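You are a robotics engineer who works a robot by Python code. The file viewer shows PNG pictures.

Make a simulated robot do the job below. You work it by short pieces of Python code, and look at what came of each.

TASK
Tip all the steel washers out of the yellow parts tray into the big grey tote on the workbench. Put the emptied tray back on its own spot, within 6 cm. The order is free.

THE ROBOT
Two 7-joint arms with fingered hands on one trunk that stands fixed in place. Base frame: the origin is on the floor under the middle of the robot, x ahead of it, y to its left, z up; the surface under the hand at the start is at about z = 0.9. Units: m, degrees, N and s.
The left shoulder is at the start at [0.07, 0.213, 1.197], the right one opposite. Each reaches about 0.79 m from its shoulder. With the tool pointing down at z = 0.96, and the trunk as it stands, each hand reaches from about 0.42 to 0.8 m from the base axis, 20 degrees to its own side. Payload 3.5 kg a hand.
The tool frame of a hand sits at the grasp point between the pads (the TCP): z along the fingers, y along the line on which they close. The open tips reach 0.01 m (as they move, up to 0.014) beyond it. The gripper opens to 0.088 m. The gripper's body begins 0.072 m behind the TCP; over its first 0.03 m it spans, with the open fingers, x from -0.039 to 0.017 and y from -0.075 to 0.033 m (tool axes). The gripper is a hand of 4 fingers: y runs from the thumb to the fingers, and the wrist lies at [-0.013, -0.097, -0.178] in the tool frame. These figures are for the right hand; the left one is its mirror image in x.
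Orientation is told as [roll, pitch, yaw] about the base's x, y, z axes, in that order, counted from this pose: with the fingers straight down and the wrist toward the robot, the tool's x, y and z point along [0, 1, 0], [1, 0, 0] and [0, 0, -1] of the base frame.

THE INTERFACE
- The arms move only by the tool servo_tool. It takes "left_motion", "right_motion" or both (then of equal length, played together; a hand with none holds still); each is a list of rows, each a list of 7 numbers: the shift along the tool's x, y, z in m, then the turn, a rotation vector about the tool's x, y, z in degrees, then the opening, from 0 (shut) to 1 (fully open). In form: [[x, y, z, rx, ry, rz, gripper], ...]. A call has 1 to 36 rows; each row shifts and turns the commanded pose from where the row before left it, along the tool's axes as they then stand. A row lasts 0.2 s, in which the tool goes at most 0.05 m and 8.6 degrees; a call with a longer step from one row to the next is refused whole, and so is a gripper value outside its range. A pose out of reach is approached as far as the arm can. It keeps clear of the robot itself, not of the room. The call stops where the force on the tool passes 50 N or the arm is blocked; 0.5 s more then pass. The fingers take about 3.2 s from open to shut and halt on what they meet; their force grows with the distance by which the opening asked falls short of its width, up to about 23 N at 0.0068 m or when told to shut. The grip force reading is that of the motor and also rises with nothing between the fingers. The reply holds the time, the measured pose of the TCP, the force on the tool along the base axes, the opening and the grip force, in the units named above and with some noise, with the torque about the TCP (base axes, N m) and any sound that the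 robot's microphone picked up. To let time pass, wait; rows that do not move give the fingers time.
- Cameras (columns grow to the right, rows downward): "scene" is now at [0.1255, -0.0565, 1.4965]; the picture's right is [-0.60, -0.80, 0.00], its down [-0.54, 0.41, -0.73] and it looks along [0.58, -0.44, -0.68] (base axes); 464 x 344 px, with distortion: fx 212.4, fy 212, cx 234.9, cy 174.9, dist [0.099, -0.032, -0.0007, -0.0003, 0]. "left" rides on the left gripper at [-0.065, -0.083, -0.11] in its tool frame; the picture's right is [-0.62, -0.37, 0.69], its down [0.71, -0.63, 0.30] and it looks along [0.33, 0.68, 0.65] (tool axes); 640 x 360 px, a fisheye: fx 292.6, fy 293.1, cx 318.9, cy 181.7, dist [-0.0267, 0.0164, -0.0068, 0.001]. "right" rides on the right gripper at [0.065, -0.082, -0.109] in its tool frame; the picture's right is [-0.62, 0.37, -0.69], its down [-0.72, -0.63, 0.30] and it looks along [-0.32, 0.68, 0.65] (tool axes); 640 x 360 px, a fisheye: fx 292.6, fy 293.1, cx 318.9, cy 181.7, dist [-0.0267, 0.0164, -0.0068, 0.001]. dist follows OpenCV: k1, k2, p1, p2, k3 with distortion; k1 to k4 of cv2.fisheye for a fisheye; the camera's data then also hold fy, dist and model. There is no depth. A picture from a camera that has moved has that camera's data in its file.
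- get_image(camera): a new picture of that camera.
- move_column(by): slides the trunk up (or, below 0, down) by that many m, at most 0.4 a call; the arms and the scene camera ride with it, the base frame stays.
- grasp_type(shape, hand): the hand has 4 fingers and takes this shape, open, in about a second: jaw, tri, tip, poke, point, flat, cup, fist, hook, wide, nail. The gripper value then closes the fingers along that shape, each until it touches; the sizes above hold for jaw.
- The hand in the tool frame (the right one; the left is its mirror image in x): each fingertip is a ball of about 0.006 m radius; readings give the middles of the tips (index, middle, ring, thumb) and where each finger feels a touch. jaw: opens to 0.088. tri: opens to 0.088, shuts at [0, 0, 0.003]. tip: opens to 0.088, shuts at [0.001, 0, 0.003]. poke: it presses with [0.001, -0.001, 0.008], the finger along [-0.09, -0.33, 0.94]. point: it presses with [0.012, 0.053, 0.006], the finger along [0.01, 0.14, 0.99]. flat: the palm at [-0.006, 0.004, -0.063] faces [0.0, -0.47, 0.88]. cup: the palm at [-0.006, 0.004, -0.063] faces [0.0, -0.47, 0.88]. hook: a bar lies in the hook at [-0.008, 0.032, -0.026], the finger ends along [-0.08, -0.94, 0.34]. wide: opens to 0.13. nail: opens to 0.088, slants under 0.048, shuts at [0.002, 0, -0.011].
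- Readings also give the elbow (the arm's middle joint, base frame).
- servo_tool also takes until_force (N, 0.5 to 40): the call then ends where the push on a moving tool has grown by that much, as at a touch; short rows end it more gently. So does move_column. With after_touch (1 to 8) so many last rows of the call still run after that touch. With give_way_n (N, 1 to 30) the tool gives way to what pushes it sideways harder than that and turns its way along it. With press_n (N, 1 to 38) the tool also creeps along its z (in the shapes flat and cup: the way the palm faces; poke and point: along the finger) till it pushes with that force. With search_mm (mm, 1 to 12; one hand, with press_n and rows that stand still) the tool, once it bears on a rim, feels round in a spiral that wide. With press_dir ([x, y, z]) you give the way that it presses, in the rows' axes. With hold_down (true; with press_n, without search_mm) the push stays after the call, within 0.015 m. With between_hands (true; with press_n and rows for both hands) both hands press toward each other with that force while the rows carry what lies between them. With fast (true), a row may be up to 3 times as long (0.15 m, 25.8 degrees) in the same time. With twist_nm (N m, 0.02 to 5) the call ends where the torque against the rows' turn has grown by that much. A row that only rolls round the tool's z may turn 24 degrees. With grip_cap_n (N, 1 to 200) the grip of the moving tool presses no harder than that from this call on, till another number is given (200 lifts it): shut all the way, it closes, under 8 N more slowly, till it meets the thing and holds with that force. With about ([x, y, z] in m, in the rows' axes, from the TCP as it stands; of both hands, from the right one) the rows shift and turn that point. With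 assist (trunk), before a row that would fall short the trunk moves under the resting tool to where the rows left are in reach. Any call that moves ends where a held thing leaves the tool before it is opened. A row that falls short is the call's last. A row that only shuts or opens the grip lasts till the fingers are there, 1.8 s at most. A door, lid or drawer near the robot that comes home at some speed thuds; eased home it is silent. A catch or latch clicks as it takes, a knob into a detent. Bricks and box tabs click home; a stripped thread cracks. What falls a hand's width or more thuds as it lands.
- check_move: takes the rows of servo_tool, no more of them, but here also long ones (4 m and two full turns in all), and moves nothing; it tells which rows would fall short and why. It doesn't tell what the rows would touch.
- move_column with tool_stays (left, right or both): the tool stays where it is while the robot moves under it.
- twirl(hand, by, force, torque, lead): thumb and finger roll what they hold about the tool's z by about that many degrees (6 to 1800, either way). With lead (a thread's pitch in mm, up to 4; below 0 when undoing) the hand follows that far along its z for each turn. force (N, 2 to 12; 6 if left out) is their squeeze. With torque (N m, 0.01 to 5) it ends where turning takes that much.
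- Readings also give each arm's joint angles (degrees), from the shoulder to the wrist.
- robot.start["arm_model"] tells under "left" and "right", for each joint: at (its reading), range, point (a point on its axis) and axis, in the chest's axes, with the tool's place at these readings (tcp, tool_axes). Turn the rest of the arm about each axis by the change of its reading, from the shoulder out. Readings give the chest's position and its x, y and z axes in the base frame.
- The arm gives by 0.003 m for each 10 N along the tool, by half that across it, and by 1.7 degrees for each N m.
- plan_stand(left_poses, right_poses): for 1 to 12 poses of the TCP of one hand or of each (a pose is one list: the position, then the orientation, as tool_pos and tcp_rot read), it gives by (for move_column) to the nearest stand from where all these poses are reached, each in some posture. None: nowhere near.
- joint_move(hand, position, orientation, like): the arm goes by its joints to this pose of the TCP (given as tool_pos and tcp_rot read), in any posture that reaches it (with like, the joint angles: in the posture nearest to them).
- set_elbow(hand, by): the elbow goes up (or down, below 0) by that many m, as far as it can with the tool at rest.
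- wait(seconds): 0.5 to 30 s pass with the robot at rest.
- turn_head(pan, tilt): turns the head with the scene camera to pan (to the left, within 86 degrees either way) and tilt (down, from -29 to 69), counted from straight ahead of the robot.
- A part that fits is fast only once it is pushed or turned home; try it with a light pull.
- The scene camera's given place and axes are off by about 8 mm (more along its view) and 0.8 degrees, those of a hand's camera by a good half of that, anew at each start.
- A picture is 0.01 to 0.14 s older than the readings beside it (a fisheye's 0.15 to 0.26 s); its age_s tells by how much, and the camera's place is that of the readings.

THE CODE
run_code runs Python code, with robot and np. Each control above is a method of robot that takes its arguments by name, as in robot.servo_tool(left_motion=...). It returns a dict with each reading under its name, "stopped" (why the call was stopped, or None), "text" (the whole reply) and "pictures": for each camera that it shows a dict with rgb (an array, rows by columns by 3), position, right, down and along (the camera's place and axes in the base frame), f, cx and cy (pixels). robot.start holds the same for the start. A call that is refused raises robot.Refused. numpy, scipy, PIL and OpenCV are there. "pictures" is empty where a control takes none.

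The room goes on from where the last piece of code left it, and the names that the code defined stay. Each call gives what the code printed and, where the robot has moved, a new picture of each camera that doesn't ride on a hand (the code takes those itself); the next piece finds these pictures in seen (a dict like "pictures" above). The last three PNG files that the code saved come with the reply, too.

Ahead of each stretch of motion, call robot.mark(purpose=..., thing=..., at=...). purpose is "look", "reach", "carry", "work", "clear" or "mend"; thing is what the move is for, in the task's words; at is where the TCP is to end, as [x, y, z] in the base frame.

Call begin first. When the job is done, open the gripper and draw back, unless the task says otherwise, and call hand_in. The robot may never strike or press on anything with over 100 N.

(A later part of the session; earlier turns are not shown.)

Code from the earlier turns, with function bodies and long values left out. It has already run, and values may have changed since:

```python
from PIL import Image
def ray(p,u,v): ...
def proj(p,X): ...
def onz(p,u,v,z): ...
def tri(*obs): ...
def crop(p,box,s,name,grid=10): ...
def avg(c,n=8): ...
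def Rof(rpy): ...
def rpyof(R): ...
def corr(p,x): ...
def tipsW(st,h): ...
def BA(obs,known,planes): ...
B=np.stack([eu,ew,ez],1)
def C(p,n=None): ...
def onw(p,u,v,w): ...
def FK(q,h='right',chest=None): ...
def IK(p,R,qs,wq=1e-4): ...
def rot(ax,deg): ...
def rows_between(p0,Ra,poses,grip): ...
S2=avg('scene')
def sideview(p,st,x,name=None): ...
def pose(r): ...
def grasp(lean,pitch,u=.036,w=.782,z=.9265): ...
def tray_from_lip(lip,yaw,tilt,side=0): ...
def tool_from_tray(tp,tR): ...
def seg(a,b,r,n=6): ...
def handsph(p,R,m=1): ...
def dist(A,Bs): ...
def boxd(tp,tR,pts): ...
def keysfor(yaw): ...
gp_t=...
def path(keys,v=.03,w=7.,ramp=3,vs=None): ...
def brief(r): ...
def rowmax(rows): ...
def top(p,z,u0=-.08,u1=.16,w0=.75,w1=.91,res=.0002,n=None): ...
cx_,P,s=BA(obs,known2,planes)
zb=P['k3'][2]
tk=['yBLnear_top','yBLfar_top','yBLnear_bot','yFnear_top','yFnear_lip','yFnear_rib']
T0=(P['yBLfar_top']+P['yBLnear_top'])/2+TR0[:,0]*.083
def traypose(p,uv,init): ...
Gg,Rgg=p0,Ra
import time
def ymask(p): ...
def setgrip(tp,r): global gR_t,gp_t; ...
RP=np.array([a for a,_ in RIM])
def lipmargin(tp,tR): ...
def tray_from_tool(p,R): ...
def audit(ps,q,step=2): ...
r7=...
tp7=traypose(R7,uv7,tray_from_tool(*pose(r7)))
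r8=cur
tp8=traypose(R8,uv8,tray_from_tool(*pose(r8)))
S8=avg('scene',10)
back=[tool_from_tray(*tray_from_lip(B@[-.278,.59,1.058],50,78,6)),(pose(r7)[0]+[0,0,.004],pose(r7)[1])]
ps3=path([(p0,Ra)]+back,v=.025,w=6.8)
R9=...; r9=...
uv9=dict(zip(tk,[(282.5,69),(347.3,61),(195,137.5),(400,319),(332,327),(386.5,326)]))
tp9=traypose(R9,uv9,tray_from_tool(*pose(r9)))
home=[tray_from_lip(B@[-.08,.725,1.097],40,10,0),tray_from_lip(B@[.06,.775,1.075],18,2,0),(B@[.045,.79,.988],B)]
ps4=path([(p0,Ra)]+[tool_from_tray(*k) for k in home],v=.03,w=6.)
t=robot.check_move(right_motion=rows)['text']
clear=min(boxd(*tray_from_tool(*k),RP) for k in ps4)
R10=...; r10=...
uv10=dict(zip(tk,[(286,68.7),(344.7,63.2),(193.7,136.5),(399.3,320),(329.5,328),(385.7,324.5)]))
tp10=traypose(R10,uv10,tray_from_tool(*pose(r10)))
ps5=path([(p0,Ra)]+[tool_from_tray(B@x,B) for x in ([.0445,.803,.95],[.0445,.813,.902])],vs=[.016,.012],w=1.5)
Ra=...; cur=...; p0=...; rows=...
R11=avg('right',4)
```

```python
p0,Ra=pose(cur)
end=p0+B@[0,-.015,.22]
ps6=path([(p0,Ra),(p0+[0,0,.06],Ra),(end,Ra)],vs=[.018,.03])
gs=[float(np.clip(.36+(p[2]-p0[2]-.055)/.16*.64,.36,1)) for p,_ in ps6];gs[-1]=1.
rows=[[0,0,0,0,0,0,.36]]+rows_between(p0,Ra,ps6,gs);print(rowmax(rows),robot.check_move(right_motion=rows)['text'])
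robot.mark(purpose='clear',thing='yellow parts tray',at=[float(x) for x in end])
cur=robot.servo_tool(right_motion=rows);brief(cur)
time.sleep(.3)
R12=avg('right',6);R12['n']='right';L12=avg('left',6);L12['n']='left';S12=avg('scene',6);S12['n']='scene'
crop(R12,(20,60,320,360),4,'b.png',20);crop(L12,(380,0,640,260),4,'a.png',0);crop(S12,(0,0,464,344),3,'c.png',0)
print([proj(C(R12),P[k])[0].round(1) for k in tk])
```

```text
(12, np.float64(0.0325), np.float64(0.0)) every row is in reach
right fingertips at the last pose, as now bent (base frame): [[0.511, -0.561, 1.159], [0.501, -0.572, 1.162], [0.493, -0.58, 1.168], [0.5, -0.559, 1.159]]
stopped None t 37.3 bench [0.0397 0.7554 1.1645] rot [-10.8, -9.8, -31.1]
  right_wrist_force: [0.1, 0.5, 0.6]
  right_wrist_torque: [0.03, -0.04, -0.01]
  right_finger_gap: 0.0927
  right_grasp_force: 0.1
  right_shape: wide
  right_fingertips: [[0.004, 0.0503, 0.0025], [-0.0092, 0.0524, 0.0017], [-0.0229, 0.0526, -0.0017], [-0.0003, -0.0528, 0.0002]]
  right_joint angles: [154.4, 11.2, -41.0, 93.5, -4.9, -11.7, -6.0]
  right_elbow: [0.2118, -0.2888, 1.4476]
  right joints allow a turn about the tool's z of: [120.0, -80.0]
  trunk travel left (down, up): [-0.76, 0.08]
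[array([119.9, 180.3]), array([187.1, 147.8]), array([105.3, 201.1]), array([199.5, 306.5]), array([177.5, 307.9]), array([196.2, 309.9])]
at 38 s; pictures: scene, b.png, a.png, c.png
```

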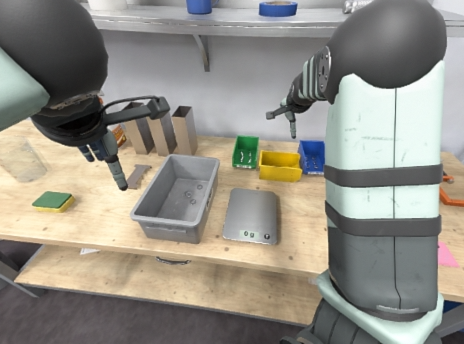

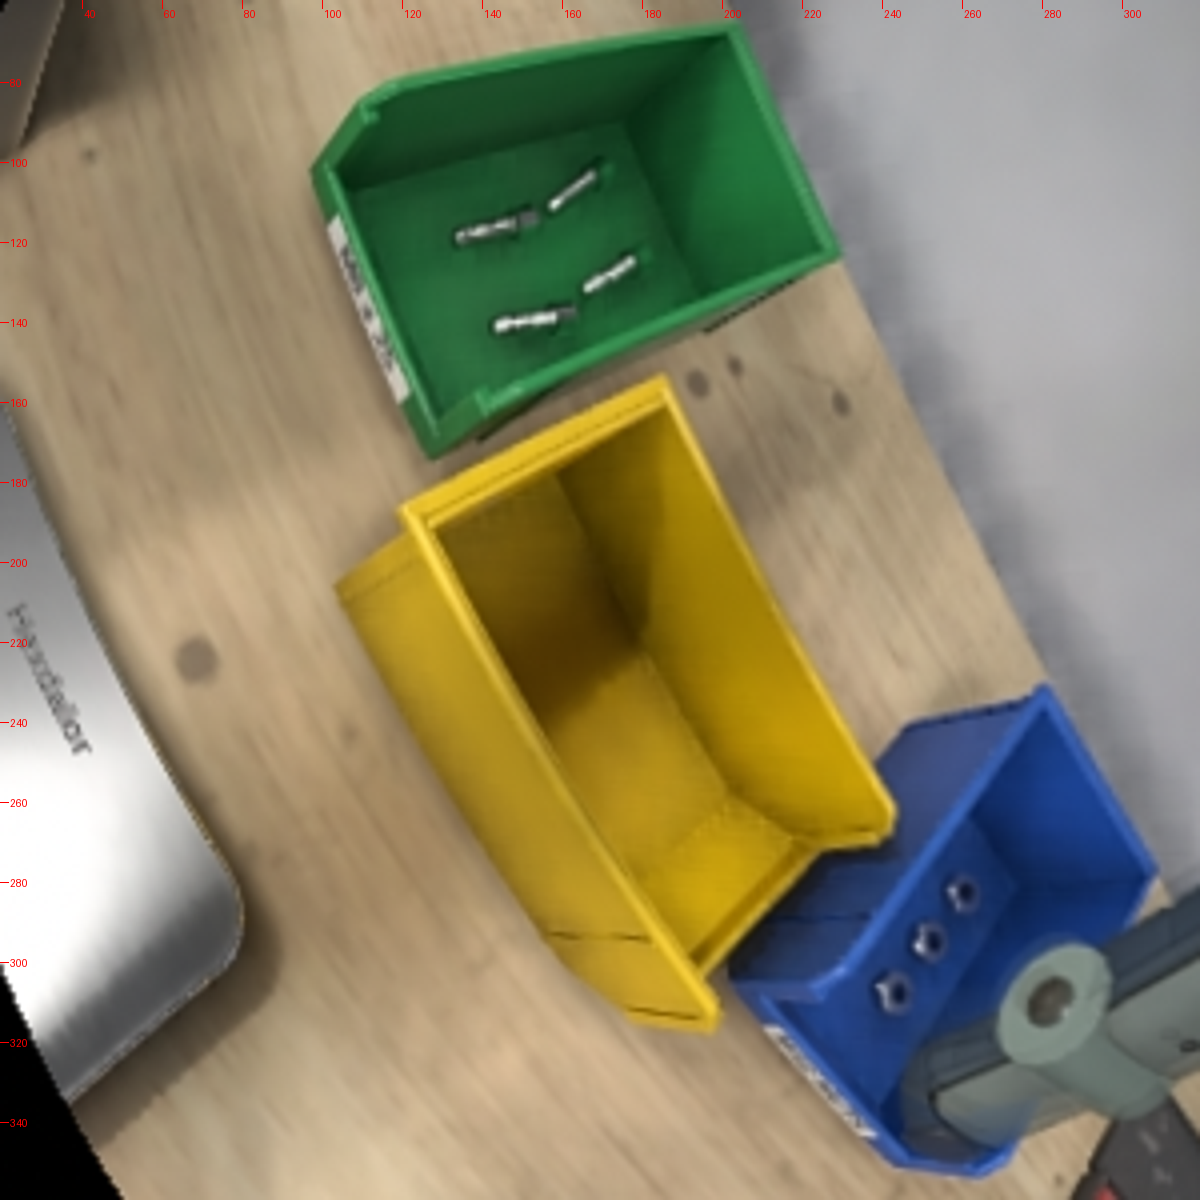

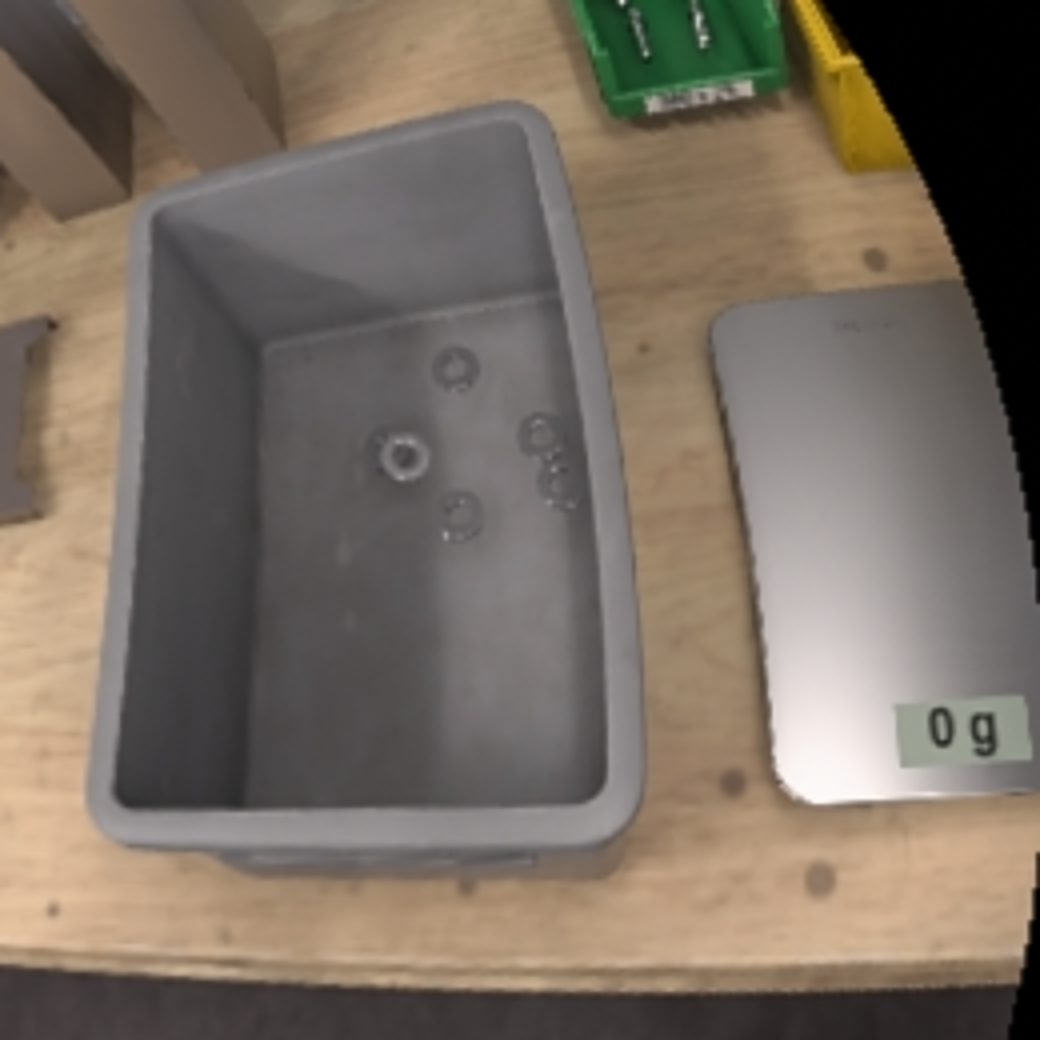

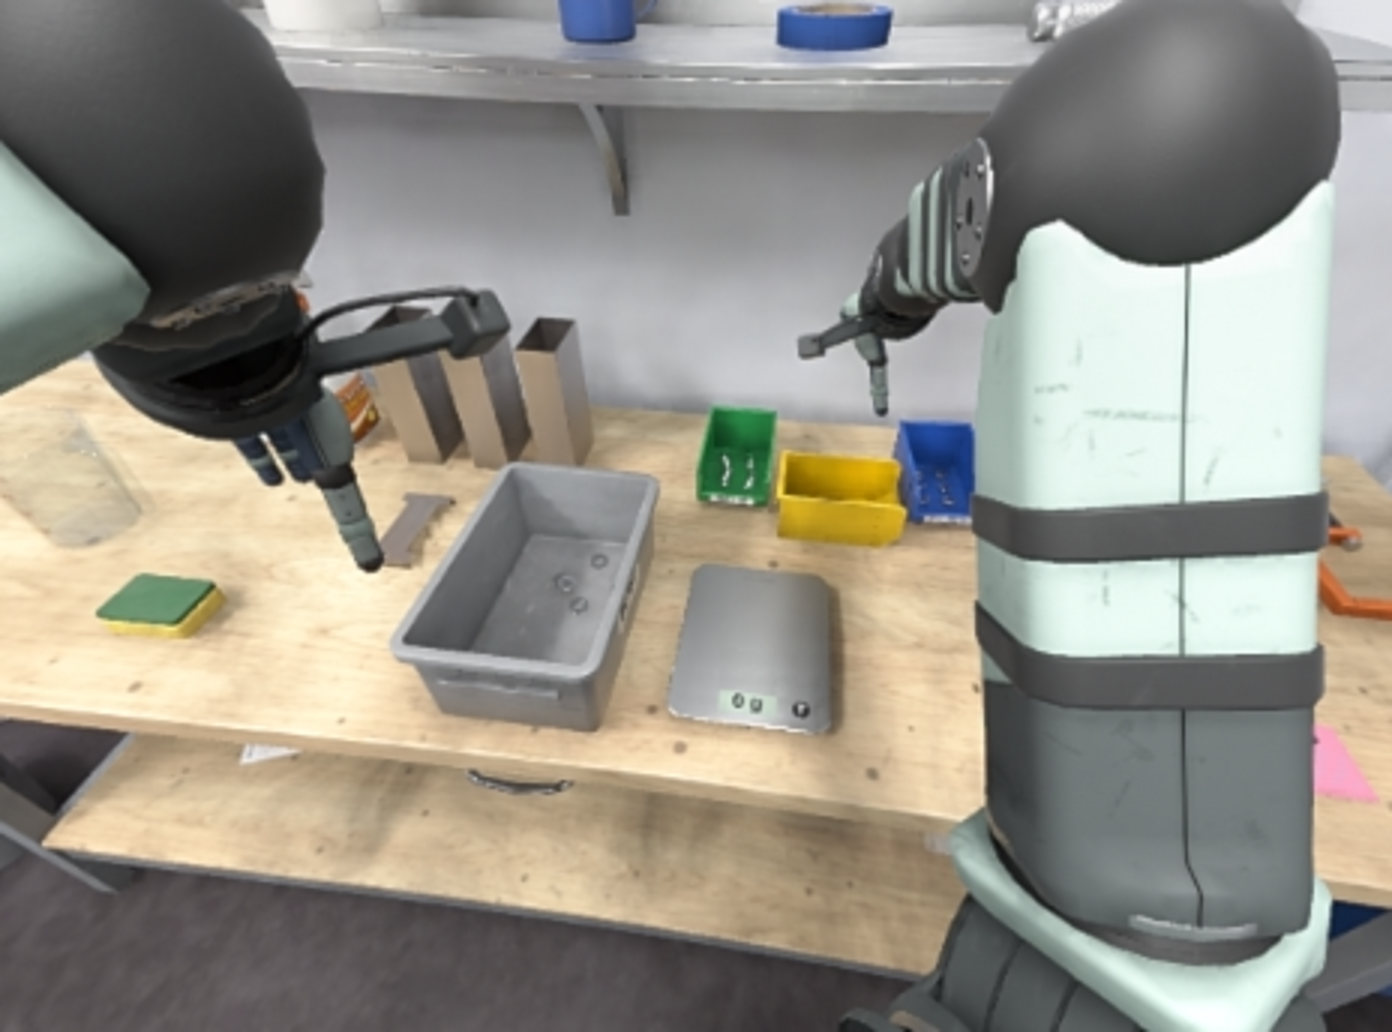

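```python
for k,uv in zip(tk[:4],[(118.7,187),(185.5,153),(102.7,205.7),(199,311.5)]):
    X=onz(C(R12),*uv,P[k][2]);print(k,B.T@(X-P[k]),round(np.linalg.norm(X-P[k]),4))
```

```text
yBLnear_top [ 0.0052 -0.0046  0.    ] 0.007
yBLfar_top [ 0.0048 -0.0059  0.    ] 0.0076
yBLnear_bot [ 0.0031 -0.0061  0.    ] 0.0068
yFnear_top [ 0.0035 -0.0044  0.    ] 0.0057
at 38 s; pictures: none, as the robot has not moved
```

Request:
hand_in()

```text
Handed in.
```

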